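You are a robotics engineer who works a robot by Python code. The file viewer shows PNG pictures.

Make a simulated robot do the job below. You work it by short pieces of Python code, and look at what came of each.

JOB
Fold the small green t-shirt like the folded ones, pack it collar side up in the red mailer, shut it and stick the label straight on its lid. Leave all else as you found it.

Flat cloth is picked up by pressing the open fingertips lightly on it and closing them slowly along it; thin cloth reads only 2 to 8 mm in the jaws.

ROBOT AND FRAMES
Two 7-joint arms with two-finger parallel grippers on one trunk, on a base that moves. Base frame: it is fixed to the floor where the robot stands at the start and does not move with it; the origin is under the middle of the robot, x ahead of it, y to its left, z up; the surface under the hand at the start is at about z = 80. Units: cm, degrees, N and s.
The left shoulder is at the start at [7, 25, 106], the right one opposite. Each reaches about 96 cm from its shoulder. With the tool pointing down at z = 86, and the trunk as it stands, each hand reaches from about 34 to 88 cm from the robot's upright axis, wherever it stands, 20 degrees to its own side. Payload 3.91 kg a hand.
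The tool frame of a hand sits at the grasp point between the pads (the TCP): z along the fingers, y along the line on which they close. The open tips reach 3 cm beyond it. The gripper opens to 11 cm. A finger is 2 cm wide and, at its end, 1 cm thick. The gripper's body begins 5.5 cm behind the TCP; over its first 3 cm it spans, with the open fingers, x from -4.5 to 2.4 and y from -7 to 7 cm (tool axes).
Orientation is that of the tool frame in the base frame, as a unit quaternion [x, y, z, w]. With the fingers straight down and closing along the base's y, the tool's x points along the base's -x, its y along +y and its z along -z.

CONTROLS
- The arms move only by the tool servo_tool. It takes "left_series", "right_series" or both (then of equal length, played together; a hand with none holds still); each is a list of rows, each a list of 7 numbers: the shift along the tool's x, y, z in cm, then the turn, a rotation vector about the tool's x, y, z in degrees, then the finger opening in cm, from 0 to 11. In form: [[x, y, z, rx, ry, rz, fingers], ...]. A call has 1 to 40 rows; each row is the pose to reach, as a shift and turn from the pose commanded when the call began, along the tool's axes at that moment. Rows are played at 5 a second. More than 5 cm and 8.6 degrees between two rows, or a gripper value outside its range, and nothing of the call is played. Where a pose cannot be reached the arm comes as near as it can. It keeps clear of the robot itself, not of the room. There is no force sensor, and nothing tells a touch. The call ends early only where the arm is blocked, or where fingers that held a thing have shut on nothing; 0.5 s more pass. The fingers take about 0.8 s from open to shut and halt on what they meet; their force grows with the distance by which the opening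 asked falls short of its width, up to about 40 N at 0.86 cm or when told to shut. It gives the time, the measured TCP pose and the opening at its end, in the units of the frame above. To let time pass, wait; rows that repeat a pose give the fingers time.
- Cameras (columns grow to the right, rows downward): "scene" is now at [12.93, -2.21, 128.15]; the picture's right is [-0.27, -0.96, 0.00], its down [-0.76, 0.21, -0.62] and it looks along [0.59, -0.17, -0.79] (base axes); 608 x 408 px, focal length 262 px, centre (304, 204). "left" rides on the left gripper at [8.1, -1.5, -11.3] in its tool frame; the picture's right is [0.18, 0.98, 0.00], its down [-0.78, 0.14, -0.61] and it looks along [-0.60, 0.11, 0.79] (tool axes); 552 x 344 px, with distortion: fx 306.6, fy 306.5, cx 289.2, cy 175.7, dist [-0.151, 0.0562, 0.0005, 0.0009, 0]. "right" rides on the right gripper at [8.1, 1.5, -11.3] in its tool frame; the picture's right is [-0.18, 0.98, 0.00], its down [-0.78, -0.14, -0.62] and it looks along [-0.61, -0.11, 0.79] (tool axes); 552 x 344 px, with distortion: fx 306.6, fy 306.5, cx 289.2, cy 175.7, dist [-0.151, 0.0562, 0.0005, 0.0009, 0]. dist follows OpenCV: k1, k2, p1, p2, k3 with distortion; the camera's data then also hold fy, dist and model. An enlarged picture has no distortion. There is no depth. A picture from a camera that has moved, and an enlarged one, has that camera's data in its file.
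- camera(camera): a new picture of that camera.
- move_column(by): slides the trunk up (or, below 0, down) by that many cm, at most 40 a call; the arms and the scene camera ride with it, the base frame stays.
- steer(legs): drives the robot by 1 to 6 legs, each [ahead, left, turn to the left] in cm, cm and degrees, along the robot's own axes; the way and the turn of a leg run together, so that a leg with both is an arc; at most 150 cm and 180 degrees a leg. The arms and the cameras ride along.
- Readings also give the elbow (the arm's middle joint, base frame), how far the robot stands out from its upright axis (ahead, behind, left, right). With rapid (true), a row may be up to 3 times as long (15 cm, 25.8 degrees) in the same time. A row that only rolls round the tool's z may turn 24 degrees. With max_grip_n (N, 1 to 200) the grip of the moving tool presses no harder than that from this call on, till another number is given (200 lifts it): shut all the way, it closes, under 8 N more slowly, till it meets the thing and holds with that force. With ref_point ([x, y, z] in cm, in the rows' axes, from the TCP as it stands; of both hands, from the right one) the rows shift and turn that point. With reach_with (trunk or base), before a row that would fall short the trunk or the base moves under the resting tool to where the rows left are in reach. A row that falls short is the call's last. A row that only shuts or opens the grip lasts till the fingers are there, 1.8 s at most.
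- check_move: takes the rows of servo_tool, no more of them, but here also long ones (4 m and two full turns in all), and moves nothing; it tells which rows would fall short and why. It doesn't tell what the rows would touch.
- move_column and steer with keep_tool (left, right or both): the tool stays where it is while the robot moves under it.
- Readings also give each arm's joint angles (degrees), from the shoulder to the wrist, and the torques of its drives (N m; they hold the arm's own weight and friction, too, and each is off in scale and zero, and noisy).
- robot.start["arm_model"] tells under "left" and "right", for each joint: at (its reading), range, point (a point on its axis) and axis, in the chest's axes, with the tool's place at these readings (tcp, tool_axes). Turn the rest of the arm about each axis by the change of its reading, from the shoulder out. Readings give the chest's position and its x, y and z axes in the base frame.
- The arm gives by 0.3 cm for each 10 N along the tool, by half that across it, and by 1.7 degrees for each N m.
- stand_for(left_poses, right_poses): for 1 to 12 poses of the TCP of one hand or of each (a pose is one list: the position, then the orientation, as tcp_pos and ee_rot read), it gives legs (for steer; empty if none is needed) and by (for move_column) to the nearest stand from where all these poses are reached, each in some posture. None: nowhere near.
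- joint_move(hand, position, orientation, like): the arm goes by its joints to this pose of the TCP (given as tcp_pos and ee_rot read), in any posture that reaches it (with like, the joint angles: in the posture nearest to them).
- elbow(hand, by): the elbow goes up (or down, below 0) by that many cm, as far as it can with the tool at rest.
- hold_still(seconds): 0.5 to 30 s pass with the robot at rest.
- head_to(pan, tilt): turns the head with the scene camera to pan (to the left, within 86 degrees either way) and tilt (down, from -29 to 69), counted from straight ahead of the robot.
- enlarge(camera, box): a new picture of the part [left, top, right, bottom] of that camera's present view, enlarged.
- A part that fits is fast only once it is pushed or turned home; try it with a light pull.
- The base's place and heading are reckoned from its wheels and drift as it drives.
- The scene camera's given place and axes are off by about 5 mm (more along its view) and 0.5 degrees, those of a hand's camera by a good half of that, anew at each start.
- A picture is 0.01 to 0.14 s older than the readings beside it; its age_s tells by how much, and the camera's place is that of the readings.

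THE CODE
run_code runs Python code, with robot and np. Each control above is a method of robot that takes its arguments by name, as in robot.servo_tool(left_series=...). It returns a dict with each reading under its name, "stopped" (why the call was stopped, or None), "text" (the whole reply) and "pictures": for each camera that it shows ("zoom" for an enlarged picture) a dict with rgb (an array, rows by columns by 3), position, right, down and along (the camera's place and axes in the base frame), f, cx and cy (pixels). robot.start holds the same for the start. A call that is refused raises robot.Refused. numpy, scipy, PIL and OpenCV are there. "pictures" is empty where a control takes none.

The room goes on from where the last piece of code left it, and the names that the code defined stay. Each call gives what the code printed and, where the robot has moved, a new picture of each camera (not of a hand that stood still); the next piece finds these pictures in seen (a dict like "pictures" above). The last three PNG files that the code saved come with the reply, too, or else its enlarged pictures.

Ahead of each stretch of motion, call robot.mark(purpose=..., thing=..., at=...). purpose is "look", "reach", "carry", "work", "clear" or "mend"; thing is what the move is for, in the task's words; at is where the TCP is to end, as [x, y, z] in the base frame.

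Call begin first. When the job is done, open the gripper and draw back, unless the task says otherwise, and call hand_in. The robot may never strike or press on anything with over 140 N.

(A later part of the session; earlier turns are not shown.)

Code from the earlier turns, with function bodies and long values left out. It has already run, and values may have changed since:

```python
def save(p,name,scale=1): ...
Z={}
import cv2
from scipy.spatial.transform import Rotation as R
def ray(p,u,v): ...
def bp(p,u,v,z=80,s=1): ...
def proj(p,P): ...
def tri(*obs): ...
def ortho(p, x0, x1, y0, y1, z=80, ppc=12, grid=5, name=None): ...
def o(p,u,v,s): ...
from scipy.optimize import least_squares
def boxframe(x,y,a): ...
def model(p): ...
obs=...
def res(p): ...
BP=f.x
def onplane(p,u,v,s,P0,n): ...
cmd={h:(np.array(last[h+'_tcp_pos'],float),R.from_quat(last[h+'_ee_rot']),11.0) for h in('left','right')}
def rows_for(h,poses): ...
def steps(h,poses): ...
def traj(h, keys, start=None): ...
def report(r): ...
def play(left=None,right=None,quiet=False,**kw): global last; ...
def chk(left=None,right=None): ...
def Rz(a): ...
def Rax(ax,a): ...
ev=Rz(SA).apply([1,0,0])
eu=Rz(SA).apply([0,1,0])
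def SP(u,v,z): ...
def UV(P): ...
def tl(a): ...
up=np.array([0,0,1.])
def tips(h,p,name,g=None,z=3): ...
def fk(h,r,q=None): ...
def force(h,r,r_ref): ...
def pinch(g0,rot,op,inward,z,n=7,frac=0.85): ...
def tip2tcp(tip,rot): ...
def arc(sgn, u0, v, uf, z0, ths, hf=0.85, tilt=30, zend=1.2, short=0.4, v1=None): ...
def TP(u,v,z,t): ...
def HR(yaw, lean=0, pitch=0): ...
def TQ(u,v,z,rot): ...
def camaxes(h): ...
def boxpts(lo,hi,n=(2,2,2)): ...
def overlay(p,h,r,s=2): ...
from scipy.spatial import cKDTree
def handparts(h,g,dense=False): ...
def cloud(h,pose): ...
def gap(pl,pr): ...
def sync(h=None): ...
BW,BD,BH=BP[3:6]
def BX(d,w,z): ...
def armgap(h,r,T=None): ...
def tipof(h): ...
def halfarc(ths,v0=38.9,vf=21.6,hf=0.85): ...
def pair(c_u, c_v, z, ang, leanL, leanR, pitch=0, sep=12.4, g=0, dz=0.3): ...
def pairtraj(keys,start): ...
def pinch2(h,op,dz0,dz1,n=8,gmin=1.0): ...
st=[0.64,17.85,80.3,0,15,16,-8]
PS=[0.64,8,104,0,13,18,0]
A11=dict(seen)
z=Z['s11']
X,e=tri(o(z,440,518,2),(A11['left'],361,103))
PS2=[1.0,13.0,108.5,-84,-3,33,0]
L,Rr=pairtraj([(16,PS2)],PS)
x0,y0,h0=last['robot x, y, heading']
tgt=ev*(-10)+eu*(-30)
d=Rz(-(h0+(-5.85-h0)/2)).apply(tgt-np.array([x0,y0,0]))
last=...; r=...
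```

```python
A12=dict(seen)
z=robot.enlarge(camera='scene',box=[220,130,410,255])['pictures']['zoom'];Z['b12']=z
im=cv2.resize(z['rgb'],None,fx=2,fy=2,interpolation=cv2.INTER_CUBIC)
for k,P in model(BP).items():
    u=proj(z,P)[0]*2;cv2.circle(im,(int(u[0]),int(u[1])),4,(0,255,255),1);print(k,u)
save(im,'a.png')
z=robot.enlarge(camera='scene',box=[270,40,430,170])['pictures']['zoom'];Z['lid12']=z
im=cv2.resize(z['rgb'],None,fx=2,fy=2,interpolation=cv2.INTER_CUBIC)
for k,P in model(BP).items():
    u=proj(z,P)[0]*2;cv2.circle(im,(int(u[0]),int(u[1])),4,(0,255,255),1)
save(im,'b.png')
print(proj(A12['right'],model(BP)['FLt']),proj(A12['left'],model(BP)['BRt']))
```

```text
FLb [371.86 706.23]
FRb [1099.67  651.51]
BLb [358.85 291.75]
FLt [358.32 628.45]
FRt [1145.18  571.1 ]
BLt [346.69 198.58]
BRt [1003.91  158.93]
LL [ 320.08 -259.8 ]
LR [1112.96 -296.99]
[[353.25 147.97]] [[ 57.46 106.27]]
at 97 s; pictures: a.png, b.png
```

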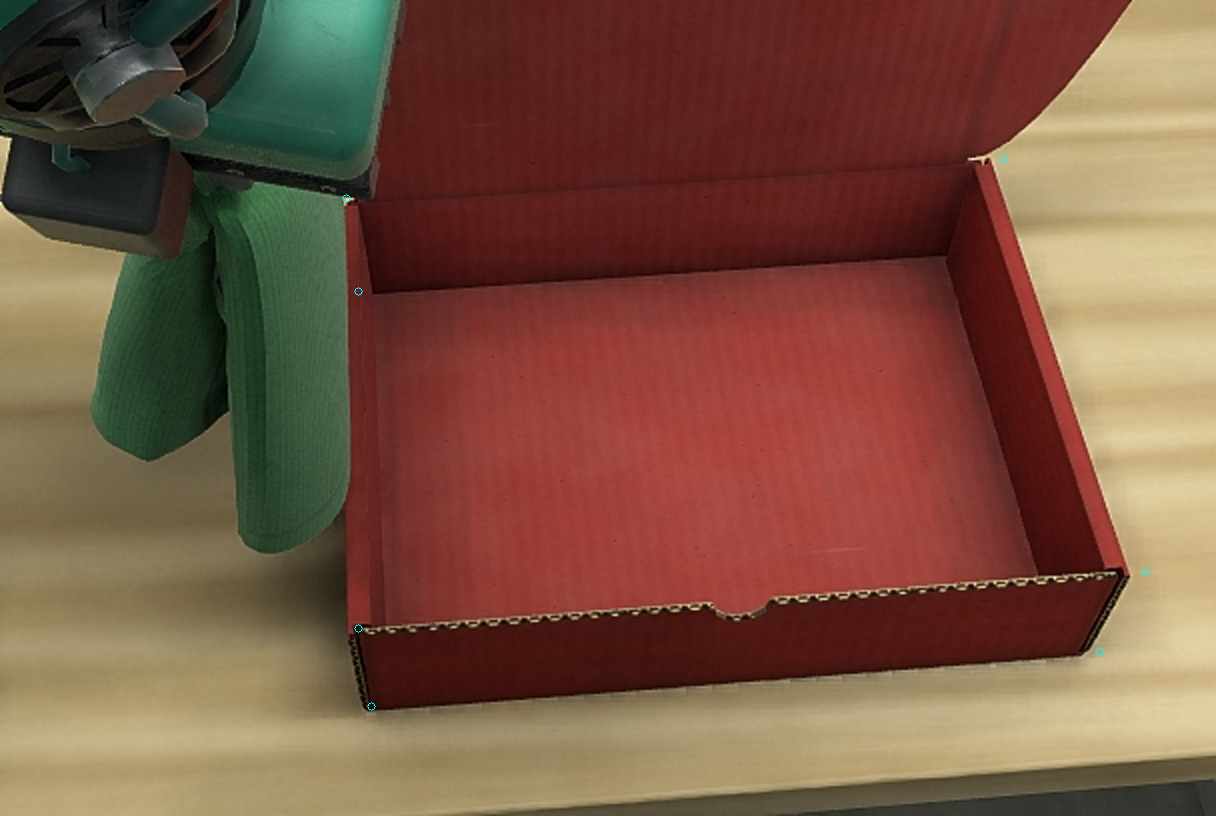

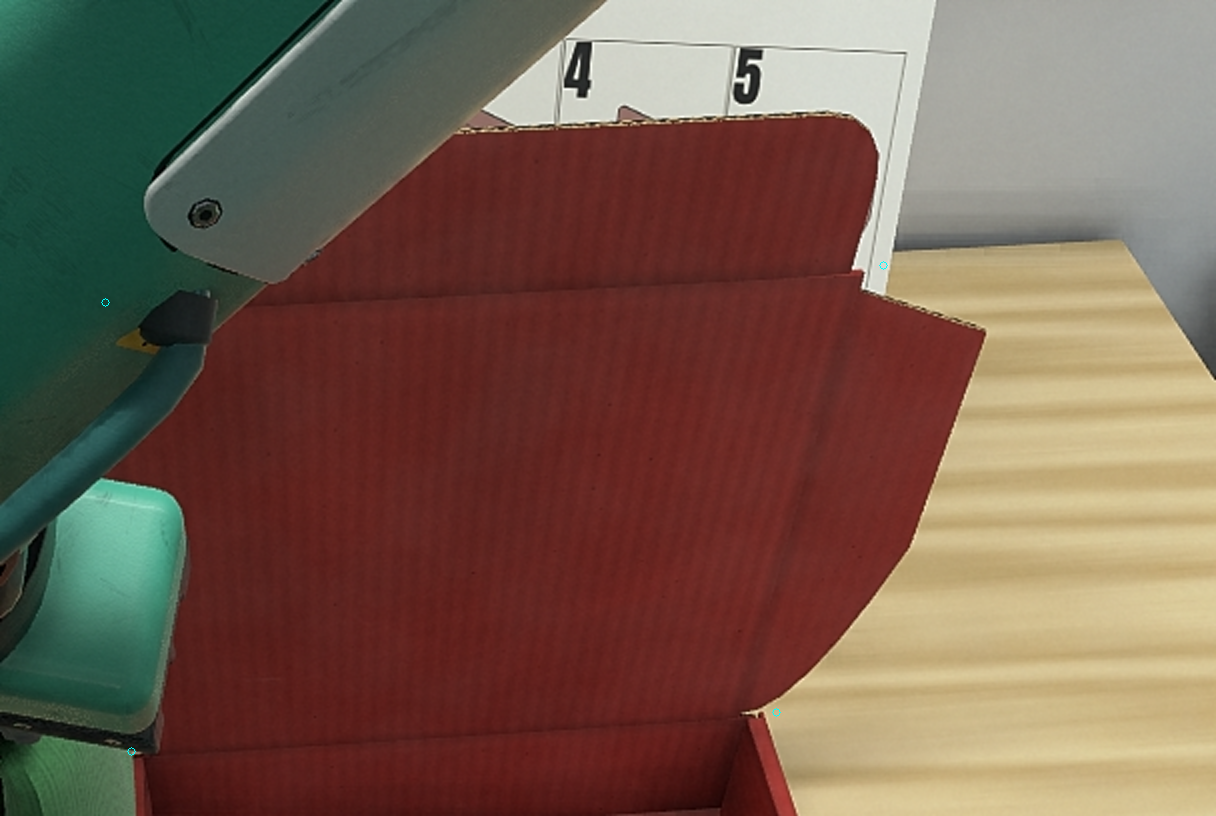

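```python
b12=Z['b12'];l12=Z['lid12']
obs2=[('FLb',b12,361,709,2),('FRb',b12,1088,654,2),('FLt',b12,347,630,2),('FRt',b12,1129,573,2),('BLt',b12,345,202,2),('BRt',b12,991,160,2),('LR',l12,863,272,2),('FLt',A12['right'],352,152,1),('BRt',A12['left'],66,108,1)]
def res2(p):
    m=model(p[:9]);m0=model(np.r_[p[9:12],p[3:9]])
    return np.concatenate([(proj(c,m[n])[0]-np.array([u,v])/s)*(1 if s>1 else 1.5) for n,c,u,v,s in obs2]+[0.5*(proj(c,m0[n])[0]-np.array([u,v])/s) for n,c,u,v,s in obs])
f=least_squares(res2,np.r_[BP,BP[:3]]);print(f.x,f.fun[:18]);BP=f.x[:9]
O,ex,ey=boxframe(*BP[:3]);BW,BD,BH=BP[3:6]
def BC(P): P=np.array(P)-O;return np.stack([P@ex,P@ey,P[...,2]+80],-1)
print('inner',BC(bp(b12,947,257,80.3,2)),BC(bp(b12,1116,571,80+BH,2)),BC(bp(b12,366,629,80+BH,2)),BC(bp(b12,972,163,80+BH,2)),BC(bp(b12,358,203,80+BH,2)))
lidpts=np.array([BX(BD-0.3,w,z) for w in np.linspace(-19.5,19.5,81) for z in np.linspace(80,114.4,70) if abs(w)<14 or 86<z<107.5]);lidT=cKDTree(lidpts)
wallpts=np.array([BX(d,w,z) for z in np.linspace(80,80+BH,14) for d,w in [(d,w) for d in(0,.3) for w in np.linspace(-15,15,70)]+[(d,w) for d in np.linspace(0,BD,50) for w in(-15,-14.1,14.1,15)]]);wallT=cKDTree(wallpts)
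print('tips',BC(tipof('left')),BC(tipof('right')))
def PB(d,w,z,ll,lr,pitch=0,ang=-90):
    u,v=UV(BX(d,w,z));return [u,v,z,ang,ll,lr,pitch]
c=(tipof('left')+tipof('right'))/2;cu,cv_=UV(c)
st=[cu,cv_,108.5,-89.5,-3,33,0];print([ (a[0]-cmd[h][0]) for a,h in zip(pair(*st),('left','right'))])
keys=[(5,PB(10.2,19.6,103.6,-4,34)),(5,PB(10.8,13.5,101.4,-5,35)),(4,PB(11,7.5,99.6,-5,35,-3)),(4,PB(11,2.6,95.8,-5,35,-6)),(4,PB(11,-1.2,90.8,-5,35,-8)),(6,PB(11,-6.8,84.6,-5,35,-8))]
L,Rr=pairtraj(keys,st)
print(steps('left',L),min(gap(a,b)[0] for a,b in zip(L,Rr)))
for h,s in(('left',L),('right',Rr)): print(h,'lid %.2f'%min(lidT.query(cloud(h,a)[0])[0].min() for a in s),'wall %.2f'%min(wallT.query(cloud(h,a)[0])[0].min() for a in s))
chk(L,Rr)
```

```text
[ 30.53 -44.47  -5.53  30.29  22.87   6.24  90.16  22.14  28.06  30.53 -44.94  -6.03] [ 1.24  0.64 -0.79 -0.77  1.3   2.36  0.37  0.59 -4.14 -1.11 -1.86 -0.97  0.54 -1.   -1.5  -2.91 -4.05 -1.43]
inner [ 22.17 -14.29  80.3 ] [  0.18 -14.65  86.24] [ 0.19 14.51 86.24] [ 22.61 -14.36  86.24] [22.57 14.18 86.24]
tips [ 15.14  17.04 108.82] [  2.74  17.05 108.48]
[array([-0.  ,  0.03, -0.02]), array([-0.01, -0.03,  0.02])]
(np.float64(1.7491955739453728), np.float64(0.984375)) 2.35
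left lid 1.12 wall 5.69
right lid 16.75 wall 1.44
every row is in reach
at 100 s; pictures: scene
```

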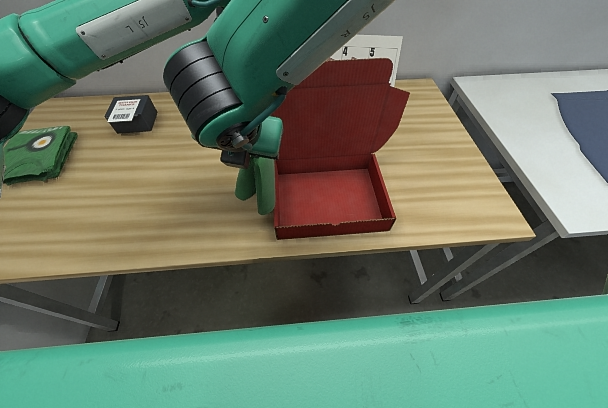

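```python
r=play(L[:15],Rr[:15]);print(armgap('left',r))
```

```text
left pos [ 47.89 -40.23 102.23] err [-0.08 -0.04  0.08] rot err 0.2 open 0.76 elbow [36.3, -5.49, 119.19] 
   q [88.6, 7.2, -86.0, 80.1, -98.1, 95.6, -121.9] tau [24.7, 0.11, 8.17, 0.35, -0.34, -0.23, -0.16]
right pos [ 34.18 -38.82 101.26] err [-0.01 -0.09 -0.06] rot err 0.1 open 0.81 elbow [23.3, -67.59, 140.1] 
   q [122.9, 16.8, -127.2, 131.7, -120.8, 62.0, 139.5] tau [27.48, -0.45, 6.7, -1.98, -0.37, 0.16, 0.19]
t 104.3 stopped None chest [-12.66, -28.75, 119.98] [-13.3, -28.88, -5.6]
upper 23.9 fore 4.9
at 104 s; pictures: scene, right, left
```

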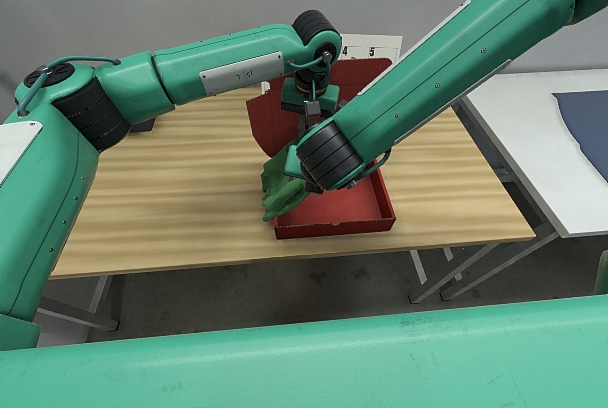

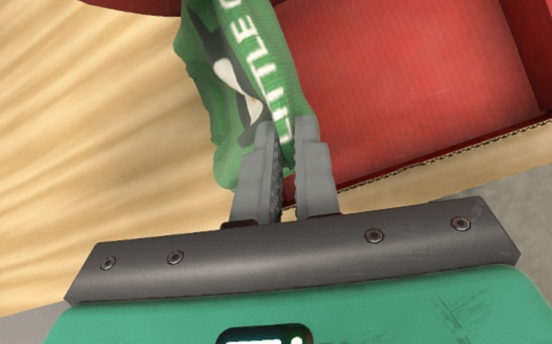

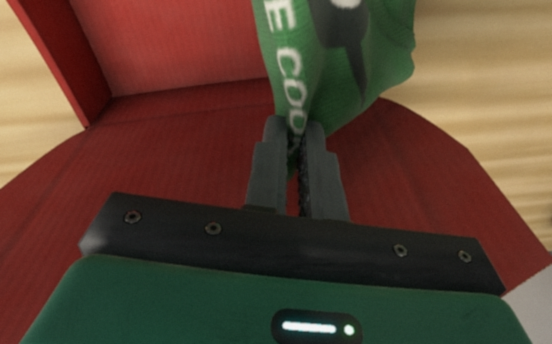

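```python
A13=dict(seen)
z=robot.enlarge(camera='scene',box=[240,130,410,250])['pictures']['zoom'];save(z,'a.png',2)
print(BC(bp(A13['scene'],265,221,85.5)),BC(bp(A13['scene'],276,216,86.8)),BC(bp(A13['right'],222,188,88)))
```

```text
[ 2.63 17.47 85.5 ] [ 3.03 14.59 86.8 ] [ 3.77 17.55 88.  ]
at 105 s; pictures: a.png
```

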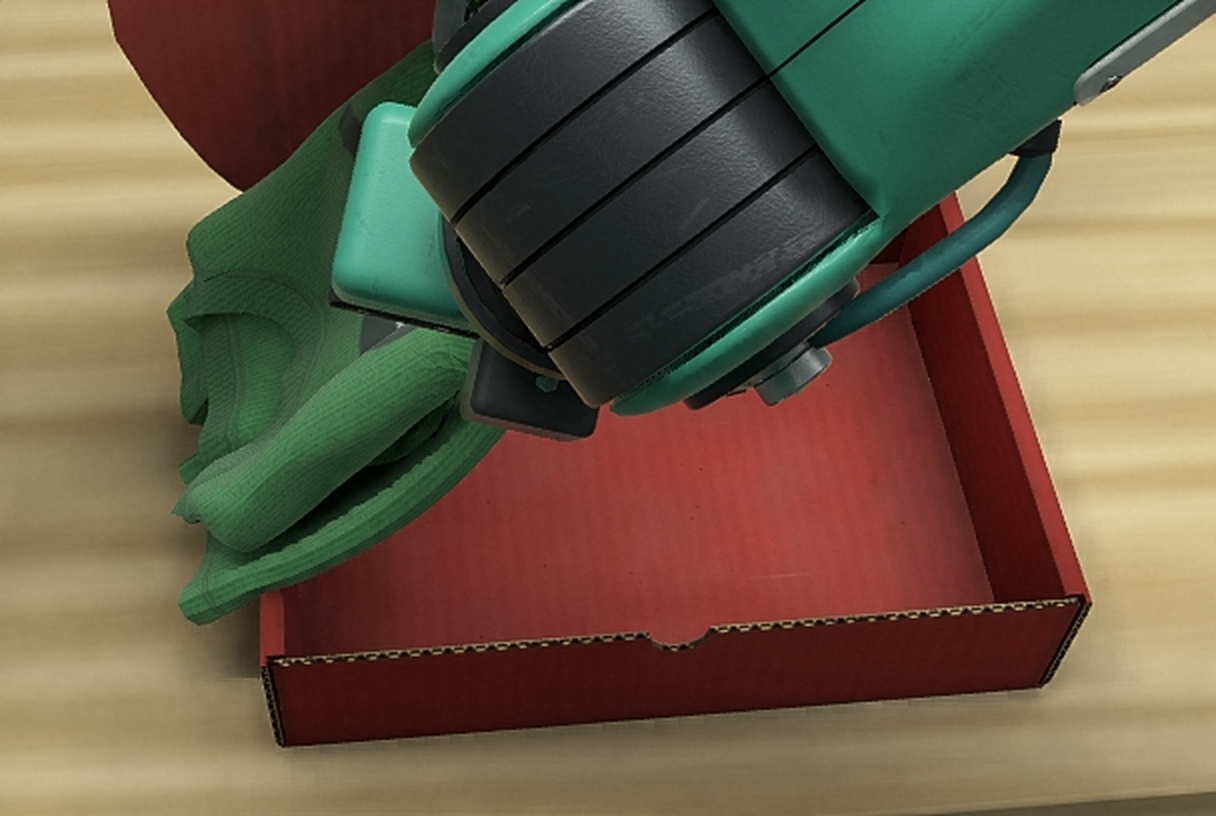

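```python
r=play(L[15:],Rr[15:]);print(armgap('left',r))
z=robot.enlarge(camera='scene',box=[240,130,410,250])['pictures']['zoom'];save(z,'a.png',2)
```

```text
left pos [ 46.65 -53.49  87.85] err [-0.04 -0.17 -0.01] rot err 0.3 open 0.76 elbow [31.91, -21.29, 112.5] 
   q [78.7, -16.3, -94.9, 50.2, -105.2, 87.2, -126.2] tau [24.51, -3.08, 5.65, 0.5, -0.39, -0.18, -0.03]
right pos [ 32.91 -51.96  86.99] err [-0.   -0.13 -0.04] rot err 0.3 open 0.81 elbow [15.69, -86.01, 118.0] 
   q [87.9, 49.1, -122.3, 132.4, -155.3, 64.4, 122.5] tau [23.06, -0.29, 7.29, 2.99, -0.52, 0.01, 0.1]
t 108.1 stopped None chest [-12.71, -28.95, 120.04] [-13.3, -28.88, -5.6]
upper 17.2 fore 2.2
at 108 s; pictures: scene, right, left, a.png
```

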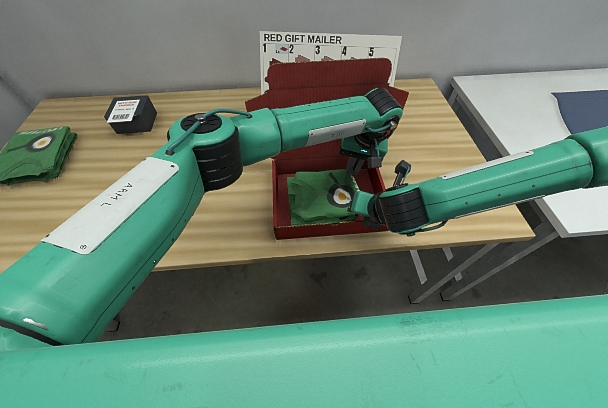

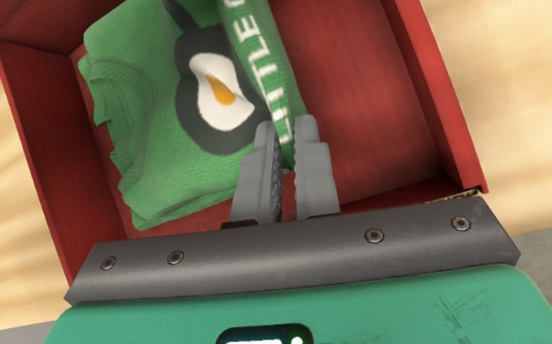

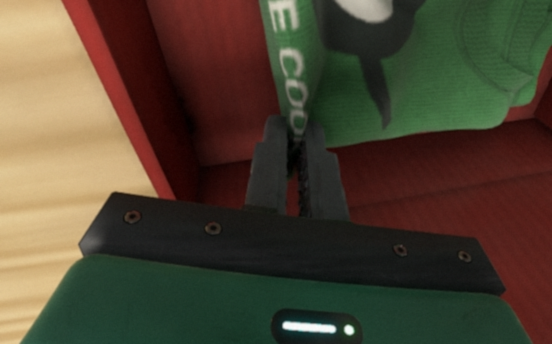

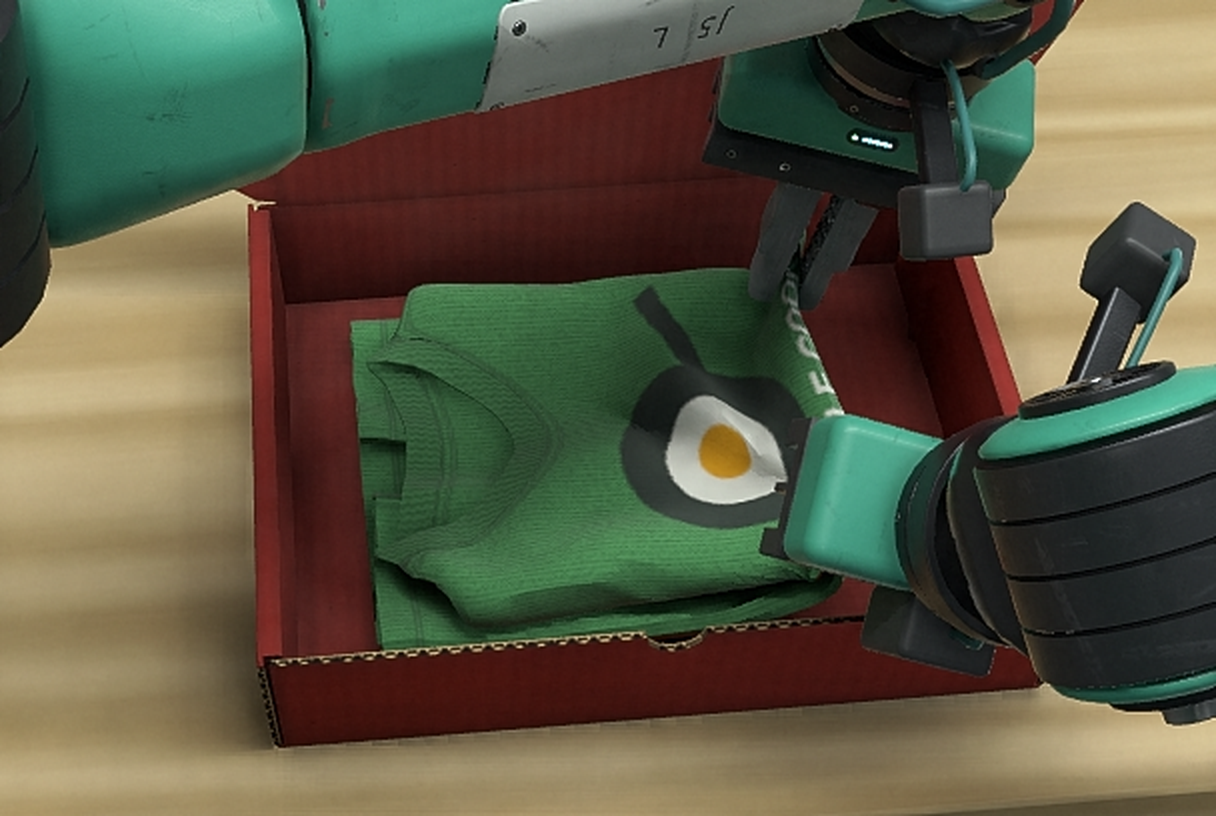

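```python
robot.mark(purpose='clear',thing='folded t-shirt in the red mailer: let go',at=list(map(float,BX(14,-6,96))))
def pg(k,g):
    a,b=pair(*k);return (a[0],a[1],g),(b[0],b[1],g)
a1,b1=pg(PB(11,-7.0,83.8,-5,35,-8),0);a2,b2=pg(PB(11,-8.6,83.9,-5,35,-4),4.6);a3,b3=pg(PB(9.8,-8.8,91,-7,35,0),4.6)
L=traj('left',[(2,*a1),(5,*a2),(5,*a3)]);Rr=traj('right',[(2,*b1),(5,*b2),(5,*b3)])
for h,s in(('left',L),('right',Rr)): print(h,'lid %.2f'%min(lidT.query(cloud(h,a)[0])[0].min() for a in s),'wall %.2f'%min(wallT.query(cloud(h,a)[0])[0].min() for a in s))
g_=min(gap(a,b)[0] for a,b in zip(L,Rr));print(g_)
c=robot.check_move(left_series=rows_for('left',L),right_series=rows_for('right',Rr));print(c['text'])
if 'every row' in c['text'] and g_>1:
    r=play(L,Rr)
    z=robot.enlarge(camera='scene',box=[240,130,410,250])['pictures']['zoom'];save(z,'a.png',2)
```

```text
left lid 1.10 wall 1.77
right lid 16.28 wall 0.48
2.56
every row is in reach
left pos [ 45.14 -54.82  94.34] err [-0.1  -0.05  0.06] rot err 0.4 open 4.56 elbow [33.49, -18.53, 115.2] 
   q [83.0, -11.9, -90.4, 61.5, -103.7, 85.8, -120.1] tau [23.12, -1.56, 6.83, 1.02, -0.06, 0.03, -0.11]
right pos [ 31.64 -53.28  93.46] err [0.08 0.08 0.  ] rot err 0.4 open 4.62 elbow [15.31, -86.29, 122.5] 
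   q [97.5, 49.8, -121.1, 138.6, -143.4, 73.7, 116.6] tau [22.78, -2.61, 7.62, 1.58, -0.61, 0.07, 0.07]
t 111.6 stopped None chest [-12.7, -28.95, 119.97] [-13.3, -28.88, -5.6]
at 112 s; pictures: scene, right, left, a.png
```

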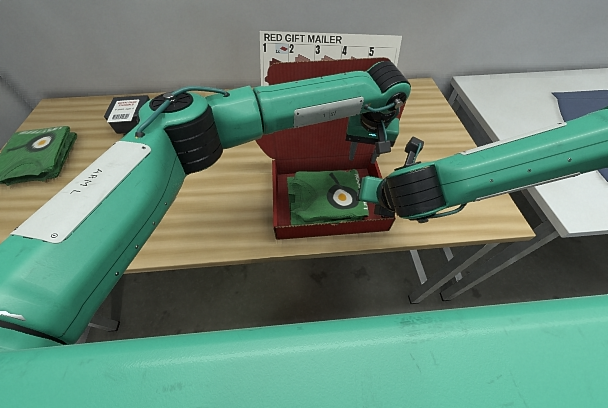

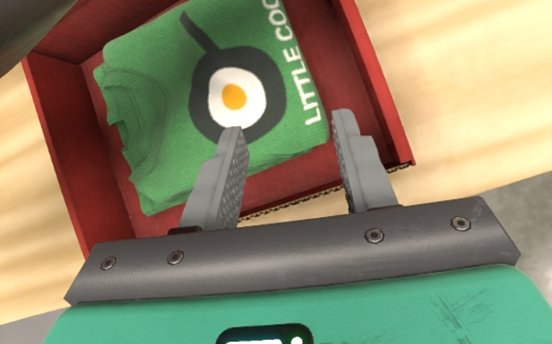

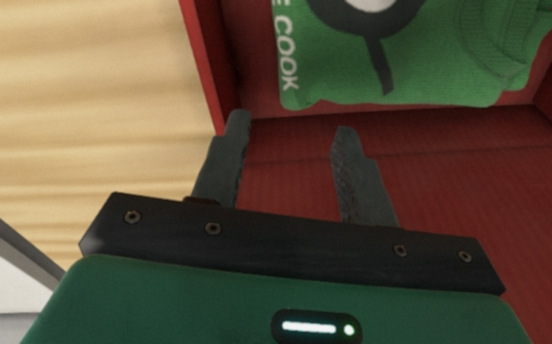

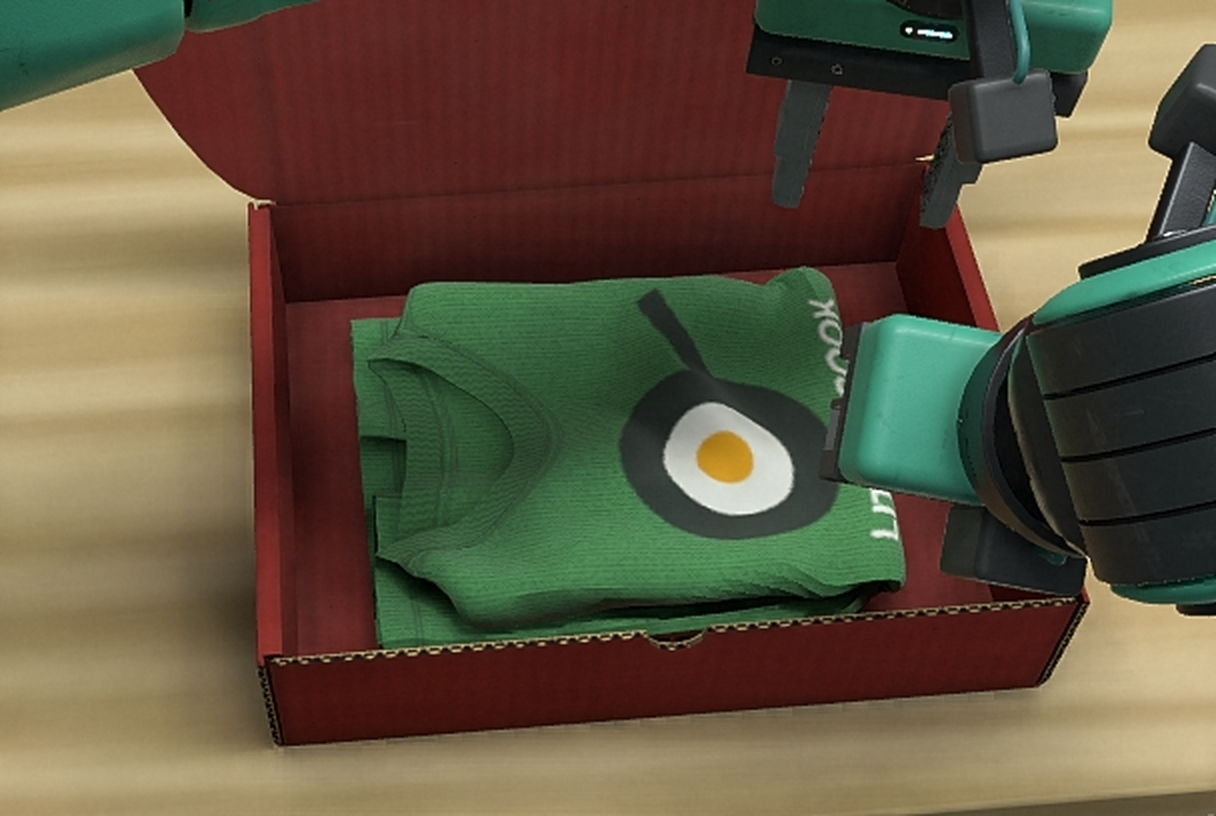

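```python
A14=dict(seen)
zs=robot.enlarge(camera='scene',box=[240,130,410,250])['pictures']['zoom']
zr=robot.enlarge(camera='right',box=[10,0,430,240])['pictures']['zoom'];save(zr,'a.png',2)
zl=robot.enlarge(camera='left',box=[180,0,552,200])['pictures']['zoom'];save(zl,'b.png',2)
for n,ob in dict(yolk=[o(zs,724,457,2),(A14['right'],233,96)],handle=[o(zs,648,296,2),(A14['right'],183,16),(A14['left'],388,93)],shoulderfar=[o(zs,412,288,2),(A14['right'],105,48),(A14['left'],491,105)],foldfar=[o(zs,812,269,2),(A14['left'],288,109)],foldnear=[o(zs,903,583,2),(A14['right'],328,139)],shouldernear=[o(zs,470,622,2),(A14['right'],136,191)]).items():
    X,e=tri(*ob);print(n,BC(X),e)
print('hem',BC(bp(zs,351,321,80.7,2)),BC(bp(A14['right'],144,215,80.7)))
print('walls R',BC(bp(A14['right'],414,165,86.24)),'L',BC(bp(A14['left'],219,136,86.24)))
```

```text
yolk [ 9.29 -3.63 83.7 ] [0.16, 0.16]
handle [17.87 -1.65 84.04] [0.1, 0.44, 0.4]
shoulderfar [20.3   8.29 82.71] [0.17, 0.44, 0.29]
foldfar [19.31 -9.12 83.67] [0.1, 0.1]
foldnear [ 3.17 -9.63 83.14] [0.07, 0.07]
shouldernear [ 3.98  7.78 83.64] [1.2, 1.2]
hem [20.61 11.08 80.7 ] [ 2.77 11.42 80.7 ]
walls R [ -0.59 -14.69  86.24] L [ 19.7  -14.31  86.24]
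at 112 s; pictures: a.png, b.png
```

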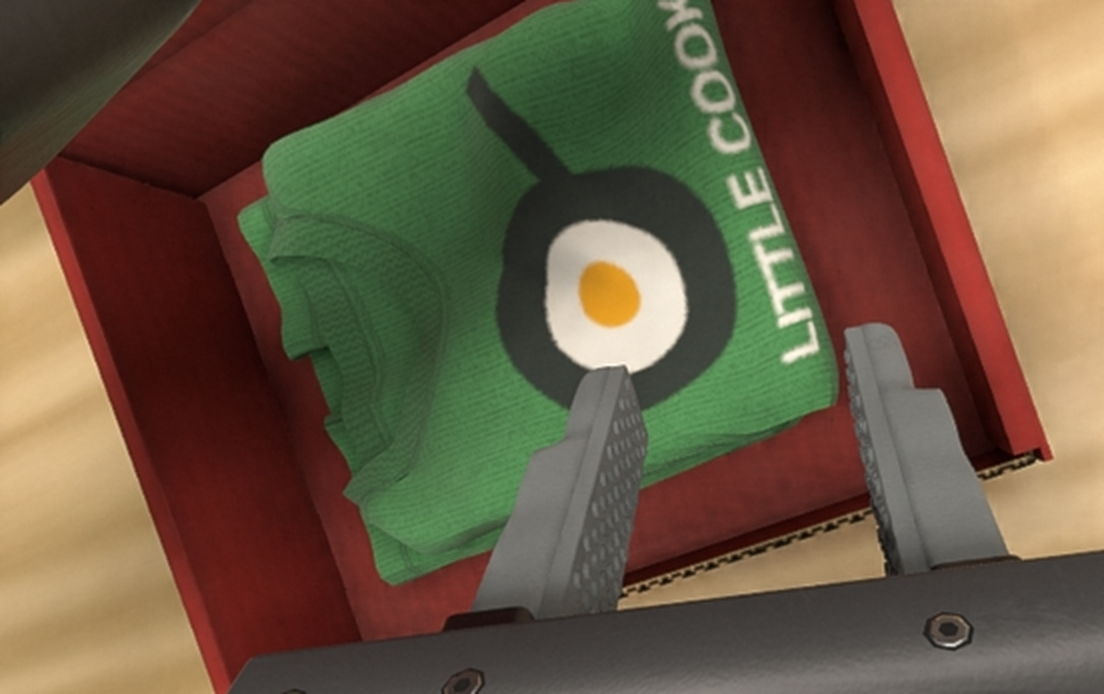

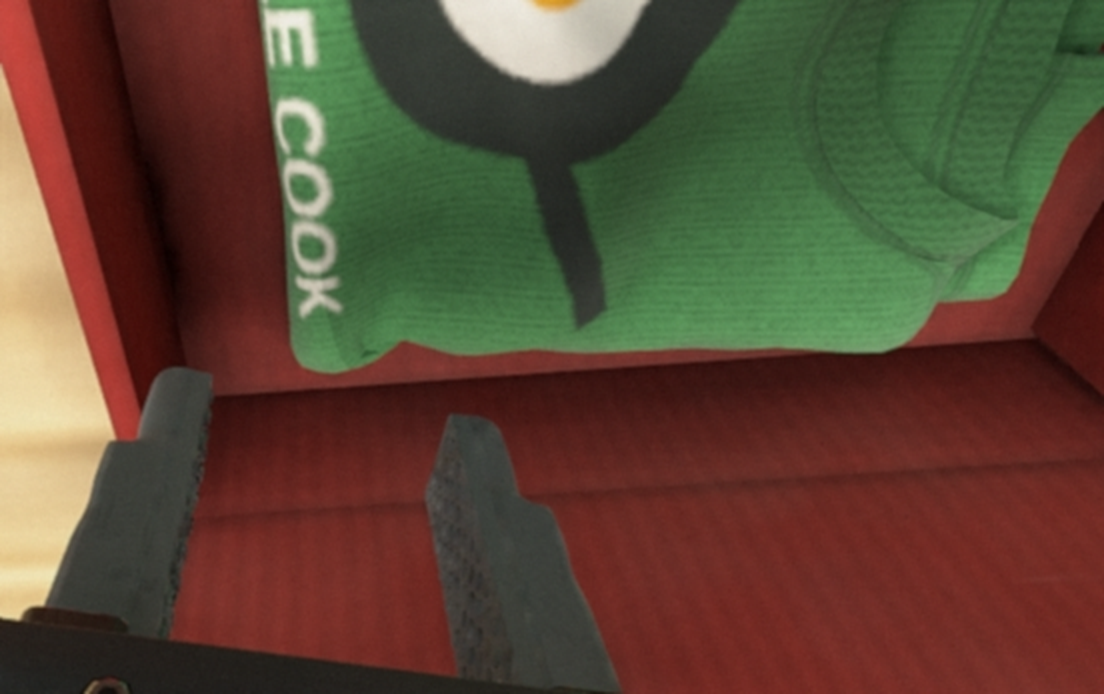

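```python
from scipy.ndimage import gaussian_filter
def planeimg(p,z,ds,ws):
    D,W=np.meshgrid(ds,ws,indexing='ij');P=O+D[...,None]*ex+W[...,None]*ey+np.array([0,0,z-80.])
    uv=proj(p,P.reshape(-1,3)).reshape(*D.shape,2).astype(np.float32)
    return cv2.remap(p['rgb'],uv[...,0]-.5,uv[...,1]-.5,cv2.INTER_CUBIC)
ds=np.arange(23,-1,-0.05);ws=np.arange(15,-15,-0.05)
ims=[planeimg(p,83.2,ds,ws) for p in(zs,zr,zl)]
save(np.hstack(ims),'a.png')
z=robot.enlarge(camera='scene',box=[280,160,380,228])['pictures']['zoom'];im=np.clip((z['rgb']/255.)**0.7*300,0,255).astype(np.uint8);save(im,'b.png',2)
```

```text
at 112 s; pictures: a.png, b.png
```

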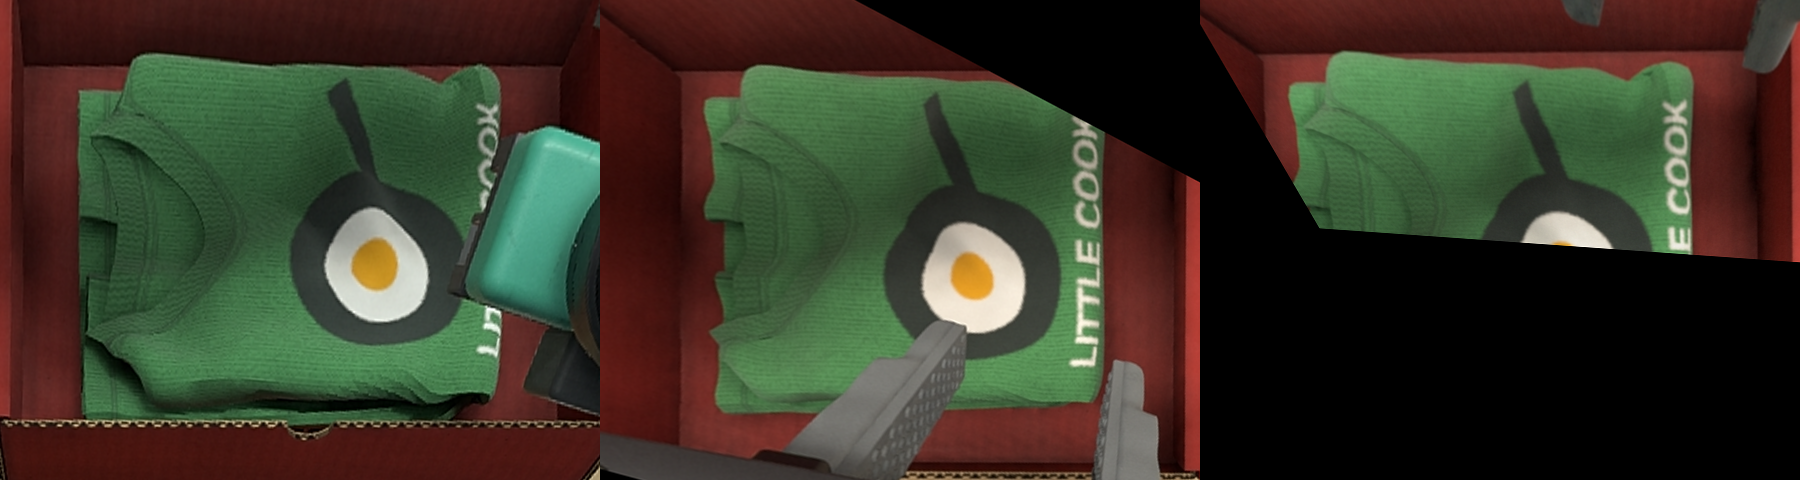

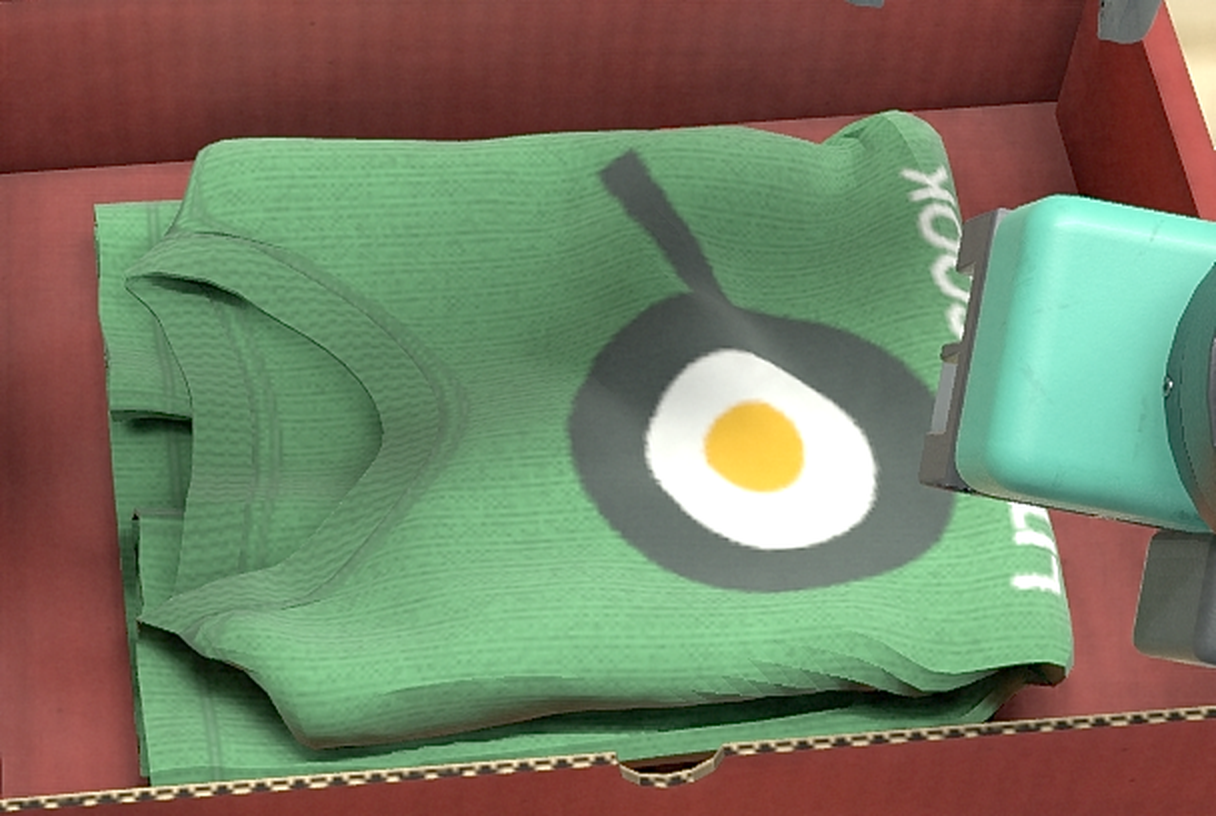

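```python
HD,HZ,LL,WC=22.72,86.2,22.1,13.9   # hinge d,z; lid length; wing crease
def lidax(th):
    t=np.radians(th);es=-ex*np.cos(t)+up*np.sin(t);ei=-ex*np.sin(t)-up*np.cos(t) # along lid, inward normal
    return es,ei
def Hc(): return BX(HD,0,HZ)
def rotxz(x,z): return R.from_matrix(np.stack([x,np.cross(z,x),z],1))
def tuckpose(phi,w=-11.4,h=2.9,n=0,th=90,tau=5,dz=0):
    es,ei=lidax(th);p=np.radians(phi);eh=es*np.cos(p)+ei*np.sin(p);en=es*np.sin(p)-ei*np.cos(p);t=np.radians(tau)
    rot=rotxz(eh*np.cos(t)+ey*np.sin(t),ey*np.cos(t)-eh*np.sin(t))
    return tip2tcp(Hc()+es*LL+eh*h+ey*w+en*n+up*dz,rot),rot
def wingpose(sg,phi,th=90,s=17.3,h=3.9,n=0,tau=55,back=0):
    es,ei=lidax(th);p=np.radians(phi);eh=sg*ey*np.cos(p)+ei*np.sin(p);en=sg*ey*np.sin(p)-ei*np.cos(p);t=np.radians(tau)
    zt=-eh*np.cos(t)-es*np.sin(t);rot=rotxz(es*np.cos(t)-eh*np.sin(t),zt)
    return tip2tcp(Hc()+es*s+sg*ey*WC+eh*h+en*n-zt*back,rot),rot
wingprof=np.array([(0.4,0),(0.4,0.4),(1.5,1.8),(2.8,2.8),(5,3.8),(9.8,5.5),(19.5,5.5),(21.3,0)])
def lidcloud(th=90,pl=0,pr=0,pt=0,parts='lwt'):
    es,ei=lidax(th);P=[]
    if 'l' in parts: P+=[Hc()+es*s+ey*w for s in np.linspace(0,LL,45) for w in np.linspace(-14,14,57)]
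    if 'w' in parts:
      for sg,ph in((1,pl),(-1,pr)):
        p=np.radians(ph);eh=sg*ey*np.cos(p)+ei*np.sin(p)
        P+=[Hc()+es*s+sg*ey*WC+eh*h for s in np.linspace(0.4,21.3,60) for h in np.linspace(0,np.interp(s,wingprof[1:,0],wingprof[1:,1]),14)]
    if 't' in parts:
        p=np.radians(pt);eh=es*np.cos(p)+ei*np.sin(p)
        P+=[Hc()+es*LL+eh*h+ey*w for h in np.linspace(0,5.7,14) for w in np.linspace(-1,1,60)*(13.4 if h<3.2 else 10.9+np.sqrt(max(0,6.25-(h-3.2)**2)))]
    return np.array(P)
def clr(h,pose,T,skip=()):
    c,n=cloud(h,pose);n=np.array(n);m=~np.isin(n,skip);d=T.query(c[m])[0];return round(float(d.min()),2),str(n[m][d.argmin()])
T0=cKDTree(lidcloud())
pR=tuckpose(0,w=-16.0);pL=wingpose(1,0,back=5.5)
mR=R.from_quat(cmd['right'][1].as_quat());from scipy.spatial.transform import Slerp
def mid(a,b,t): return Slerp([0,1],R.concatenate([a,b]))(t)
rm=mid(cmd['right'][1],pR[1],0.55);lm=mid(cmd['left'][1],pL[1],0.55)
Rr=traj('right',[(13,tip2tcp(BX(9,-17,105),rm),rm,3.6),(12,*pR,3.0)])
L=traj('left',[(13,tip2tcp(BX(13,13,101),lm),lm,3.6),(7,*wingpose(1,10,back=7.5,n=-1.5),3.0),(5,*pL,3.0)])
print(steps('left',L),steps('right',Rr),min(gap(a,b)[0] for a,b in zip(L,Rr)))
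for h,s in(('left',L),('right',Rr)): print(h,[clr(h,a,T0)[0] for a in s])
chk(L,Rr+[(*tuckpose(p),0) for p in(0,30,60,90,120,140)][:0])
chk(None,Rr+[(*tuckpose(p),0) for p in(0,30,60,90,120,140)])
im=cv2.resize(l12['rgb'],None,fx=2,fy=2,interpolation=cv2.INTER_CUBIC)
for u in proj(l12,lidcloud(parts='wt'))*2: cv2.circle(im,(int(u[0]),int(u[1])),1,(0,255,255),-1)
save(im,'a.png')
```

```text
(np.float64(2.5640691046123436), np.float64(11.304742026234955)) (np.float64(1.7517560302740383), np.float64(5.405045717041679)) 2.95
left [2.9, 3.02, 3.15, 2.93, 2.82, 2.85, 2.98, 2.93, 2.84, 2.8, 2.85, 2.85, 2.85, 3.28, 4.4, 4.8, 3.75, 3.8, 4.49, 4.86, 4.63, 4.14, 3.66, 3.33, 3.2]
right [17.49, 17.35, 17.19, 16.91, 16.25, 15.58, 14.9, 14.24, 13.59, 12.97, 12.37, 11.8, 11.25, 10.53, 9.52, 8.35, 7.07, 5.8, 4.39, 3.17, 2.39, 2.49, 2.67, 2.78, 2.97]
every row is in reach
right hand would fall short: row 30 (row 30: the arm would meet the other arm; short by 1.2 cm and 256.0 degrees; another posture of the arm reaches the last pose; with reach_with the robot looks for a place from which the rows are in reach)
at 112 s; pictures: scene, a.png
```

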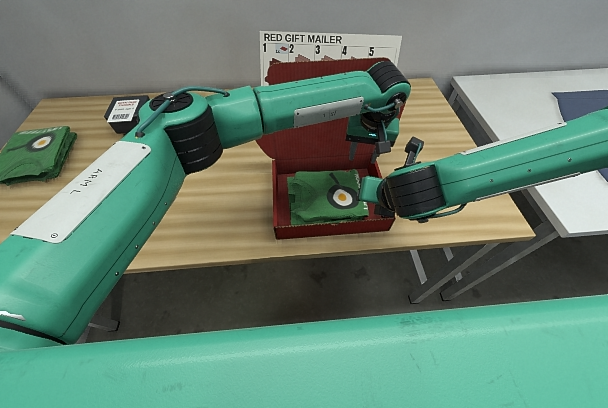

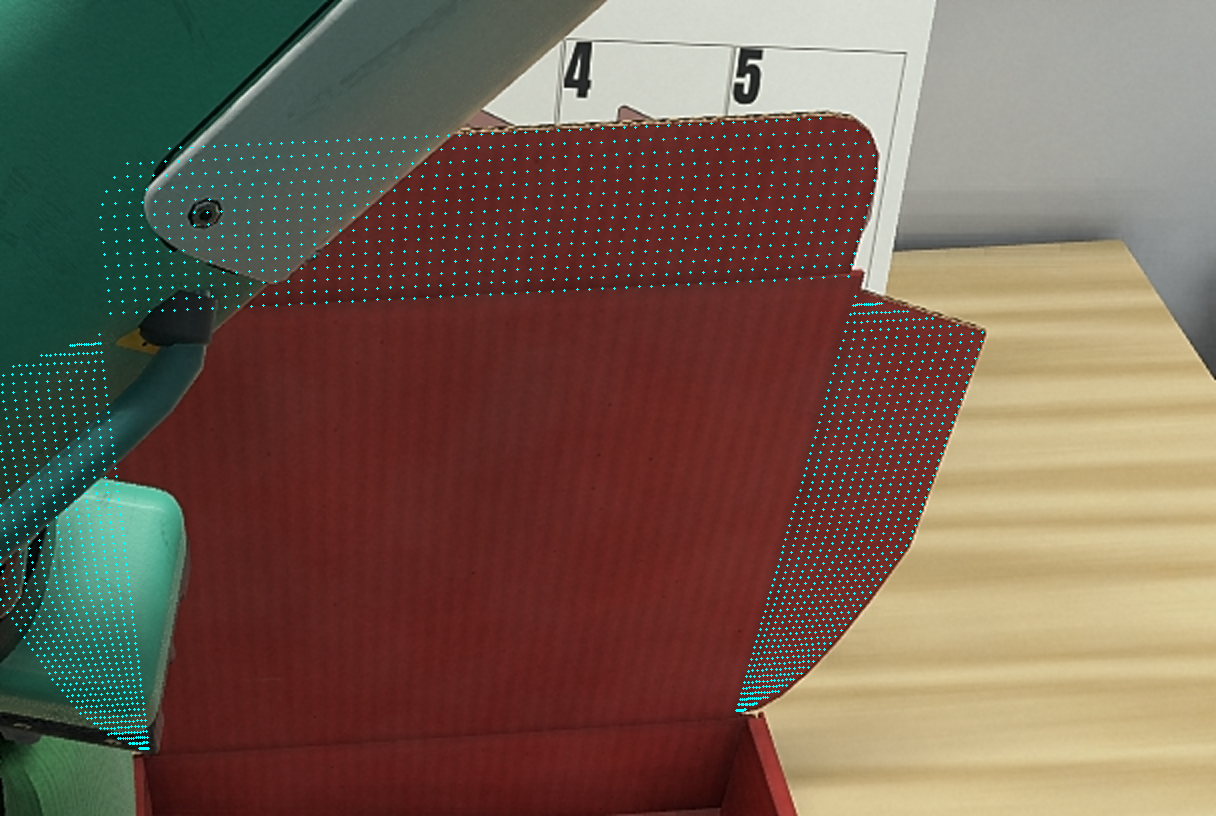

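```python
LL=22.25;WC=13.85
FL=R.from_euler('z',180,degrees=True)
def tuckpose(phi,w=-11.4,h=2.9,n=0,th=90,tau=5,dz=0):
    es,ei=lidax(th);p=np.radians(phi);eh=es*np.cos(p)+ei*np.sin(p);en=es*np.sin(p)-ei*np.cos(p);t=np.radians(tau)
    rot=rotxz(eh*np.cos(t)+ey*np.sin(t),ey*np.cos(t)-eh*np.sin(t))*FL
    return tip2tcp(Hc()+es*LL+eh*h+ey*w+en*n+up*dz,rot),rot
T0=cKDTree(lidcloud())
pR=tuckpose(0,w=-16.0);pL=wingpose(1,0,back=5.5)
rm=mid(cmd['right'][1],pR[1],0.55);lm=mid(cmd['left'][1],pL[1],0.5)
Rr=traj('right',[(14,tip2tcp(BX(10,-18,105),rm),rm,3.6),(13,*pR,3.0)])
l2_=mid(cmd['left'][1],pL[1],0.85)
L=traj('left',[(14,tip2tcp(BX(13,12,101),lm),lm,3.6),(8,tip2tcp(BX(17,21,106.5),l2_),l2_,3.0),(5,*pL,3.0)])
print(steps('left',L),steps('right',Rr),min(gap(a,b)[0] for a,b in zip(L,Rr)))
for h,s in(('left',L),('right',Rr)): print(h,[clr(h,a,T0)[0] for a in s])
ext=[(*tuckpose(p),0) for p in(0,30,60,90,120,140)]
chk(L+[L[-1]]*6,Rr+ext)
for p in(0,60,90,110,120,130,140): print(p,clr('right',(*tuckpose(p),0.3),cKDTree(lidcloud(parts='lw'))))
```

```text
(np.float64(1.9982563492754668), np.float64(5.2756907563734385)) (np.float64(1.7696978234887788), np.float64(6.094137230531837)) 1.79
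left [2.9, 3.0, 3.14, 3.11, 3.02, 3.08, 3.26, 3.21, 3.1, 3.03, 3.0, 3.03, 3.13, 3.05, 3.0, 3.25, 4.29, 5.13, 5.1, 4.51, 3.99, 3.5, 2.79, 2.27, 2.5, 2.81, 3.2]
right [17.32, 16.93, 16.49, 16.0, 15.47, 14.88, 14.23, 13.09, 12.27, 11.67, 11.2, 10.83, 10.47, 9.85, 9.13, 8.25, 7.25, 6.21, 5.12, 4.1, 3.26, 2.78, 2.53, 2.56, 2.57, 2.76, 2.97]
every row is in reach
0 (1.91, 'f1')
60 (1.91, 'f2')
90 (1.45, 'body')
110 (0.68, 'body')
120 (0.54, 'body')
130 (0.44, 'body')
140 (0.36, 'f1')
at 112 s; pictures: scene
```

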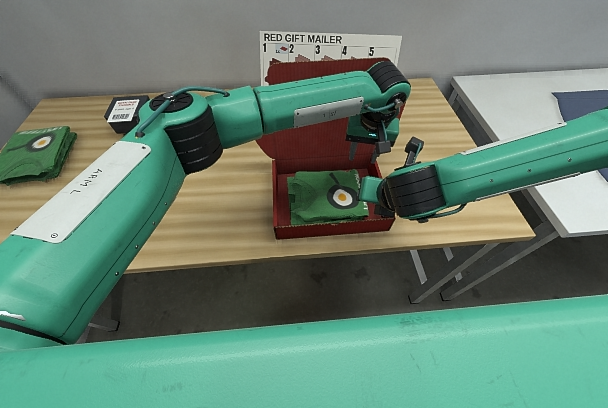

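```python
robot.mark(purpose='reach',thing="red mailer: lid's front flap and left wing",at=list(map(float,tuckpose(0)[0])))
r=play(L,Rr)
```

```text
left pos [ 55.2  -24.21 110.56] err [-0.13 -0.07  0.1 ] rot err 0.1 open 3.08 elbow [32.0, 12.79, 114.8] 
   q [79.8, 33.9, -63.9, 82.9, -77.8, 83.0, -42.1] tau [24.84, 2.24, 8.34, 2.44, 0.31, -0.47, -0.08]
right pos [ 51.32 -65.49 111.5 ] err [ 0.    0.07 -0.11] rot err 0.3 open 3.1 elbow [12.59, -88.09, 119.2] 
   q [88.9, 54.9, -98.6, 70.1, 0.2, 74.6, 81.6] tau [32.46, 0.06, 10.53, -0.66, 0.83, -0.04, -0.01]
t 117.6 stopped None chest [-12.67, -28.84, 119.95] [-13.3, -28.88, -5.6]
at 118 s; pictures: scene, right, left
```

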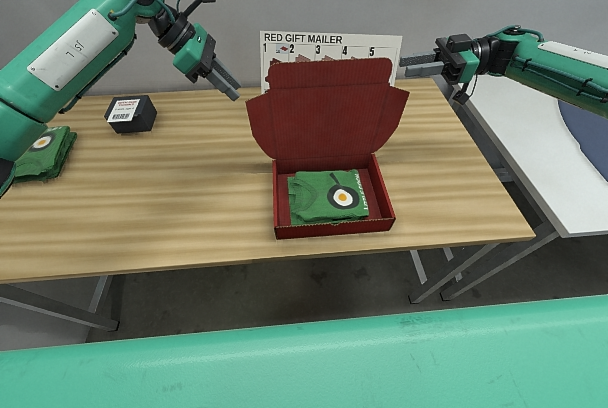

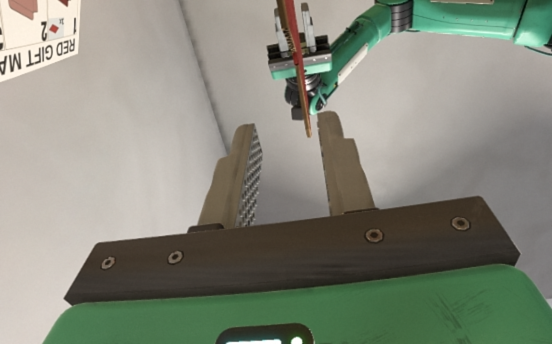

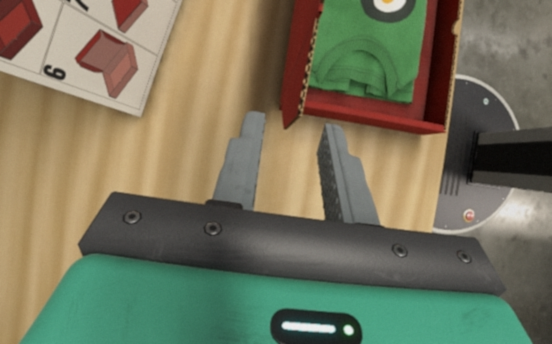

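```python
A15=dict(seen)
zr=robot.enlarge(camera='right',box=[200,0,400,150])['pictures']['zoom']
zl=robot.enlarge(camera='left',box=[200,0,420,150])['pictures']['zoom']
def drawlid(z,s=2,**k):
    im=cv2.resize(z['rgb'],None,fx=s,fy=s,interpolation=cv2.INTER_CUBIC)
    th=k.get('th',90);es,ei=lidax(th)
    lines=[]
    for sg,ph in((1,k.get('pl',0)),(-1,k.get('pr',0))):
        p=np.radians(ph);eh=sg*ey*np.cos(p)+ei*np.sin(p);lines.append([Hc()+es*a+sg*ey*WC+eh*b for a,b in wingprof]+[Hc()+sg*ey*WC])
    p=np.radians(k.get('pt',0));eh=es*np.cos(p)+ei*np.sin(p)
    lines.append([Hc()+es*LL+eh*b+ey*a for a,b in((13.4,0),(13.4,3.2),(12.7,5),(10.9,5.7),(-10.9,5.7),(-12.7,5),(-13.4,3.2),(-13.4,0),(13.4,0))])
    lines.append([BX(a,b,80+BH) for a,b in((0,15.1),(BD,15.1),(BD,-15.1),(0,-15.1),(0,15.1))])
    for l in lines:
        l=np.array(l);l=np.vstack([np.linspace(a,b,8) for a,b in zip(l,l[1:])]);ok=(l-z['position'])@z['along']>2
        for u in proj(z,l[ok])*s:
            if abs(u).max()<1e4: cv2.circle(im,(int(u[0]),int(u[1])),2,(0,255,255),-1)
    return im
save(drawlid(zr),'a.png');save(drawlid(zl),'b.png')
z=robot.enlarge(camera='left',box=[0,0,190,120])['pictures']['zoom'];save(np.rot90(z['rgb'],1).copy(),'c.png',1.4)
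```

```text
at 118 s; pictures: a.png, b.png, c.png
```

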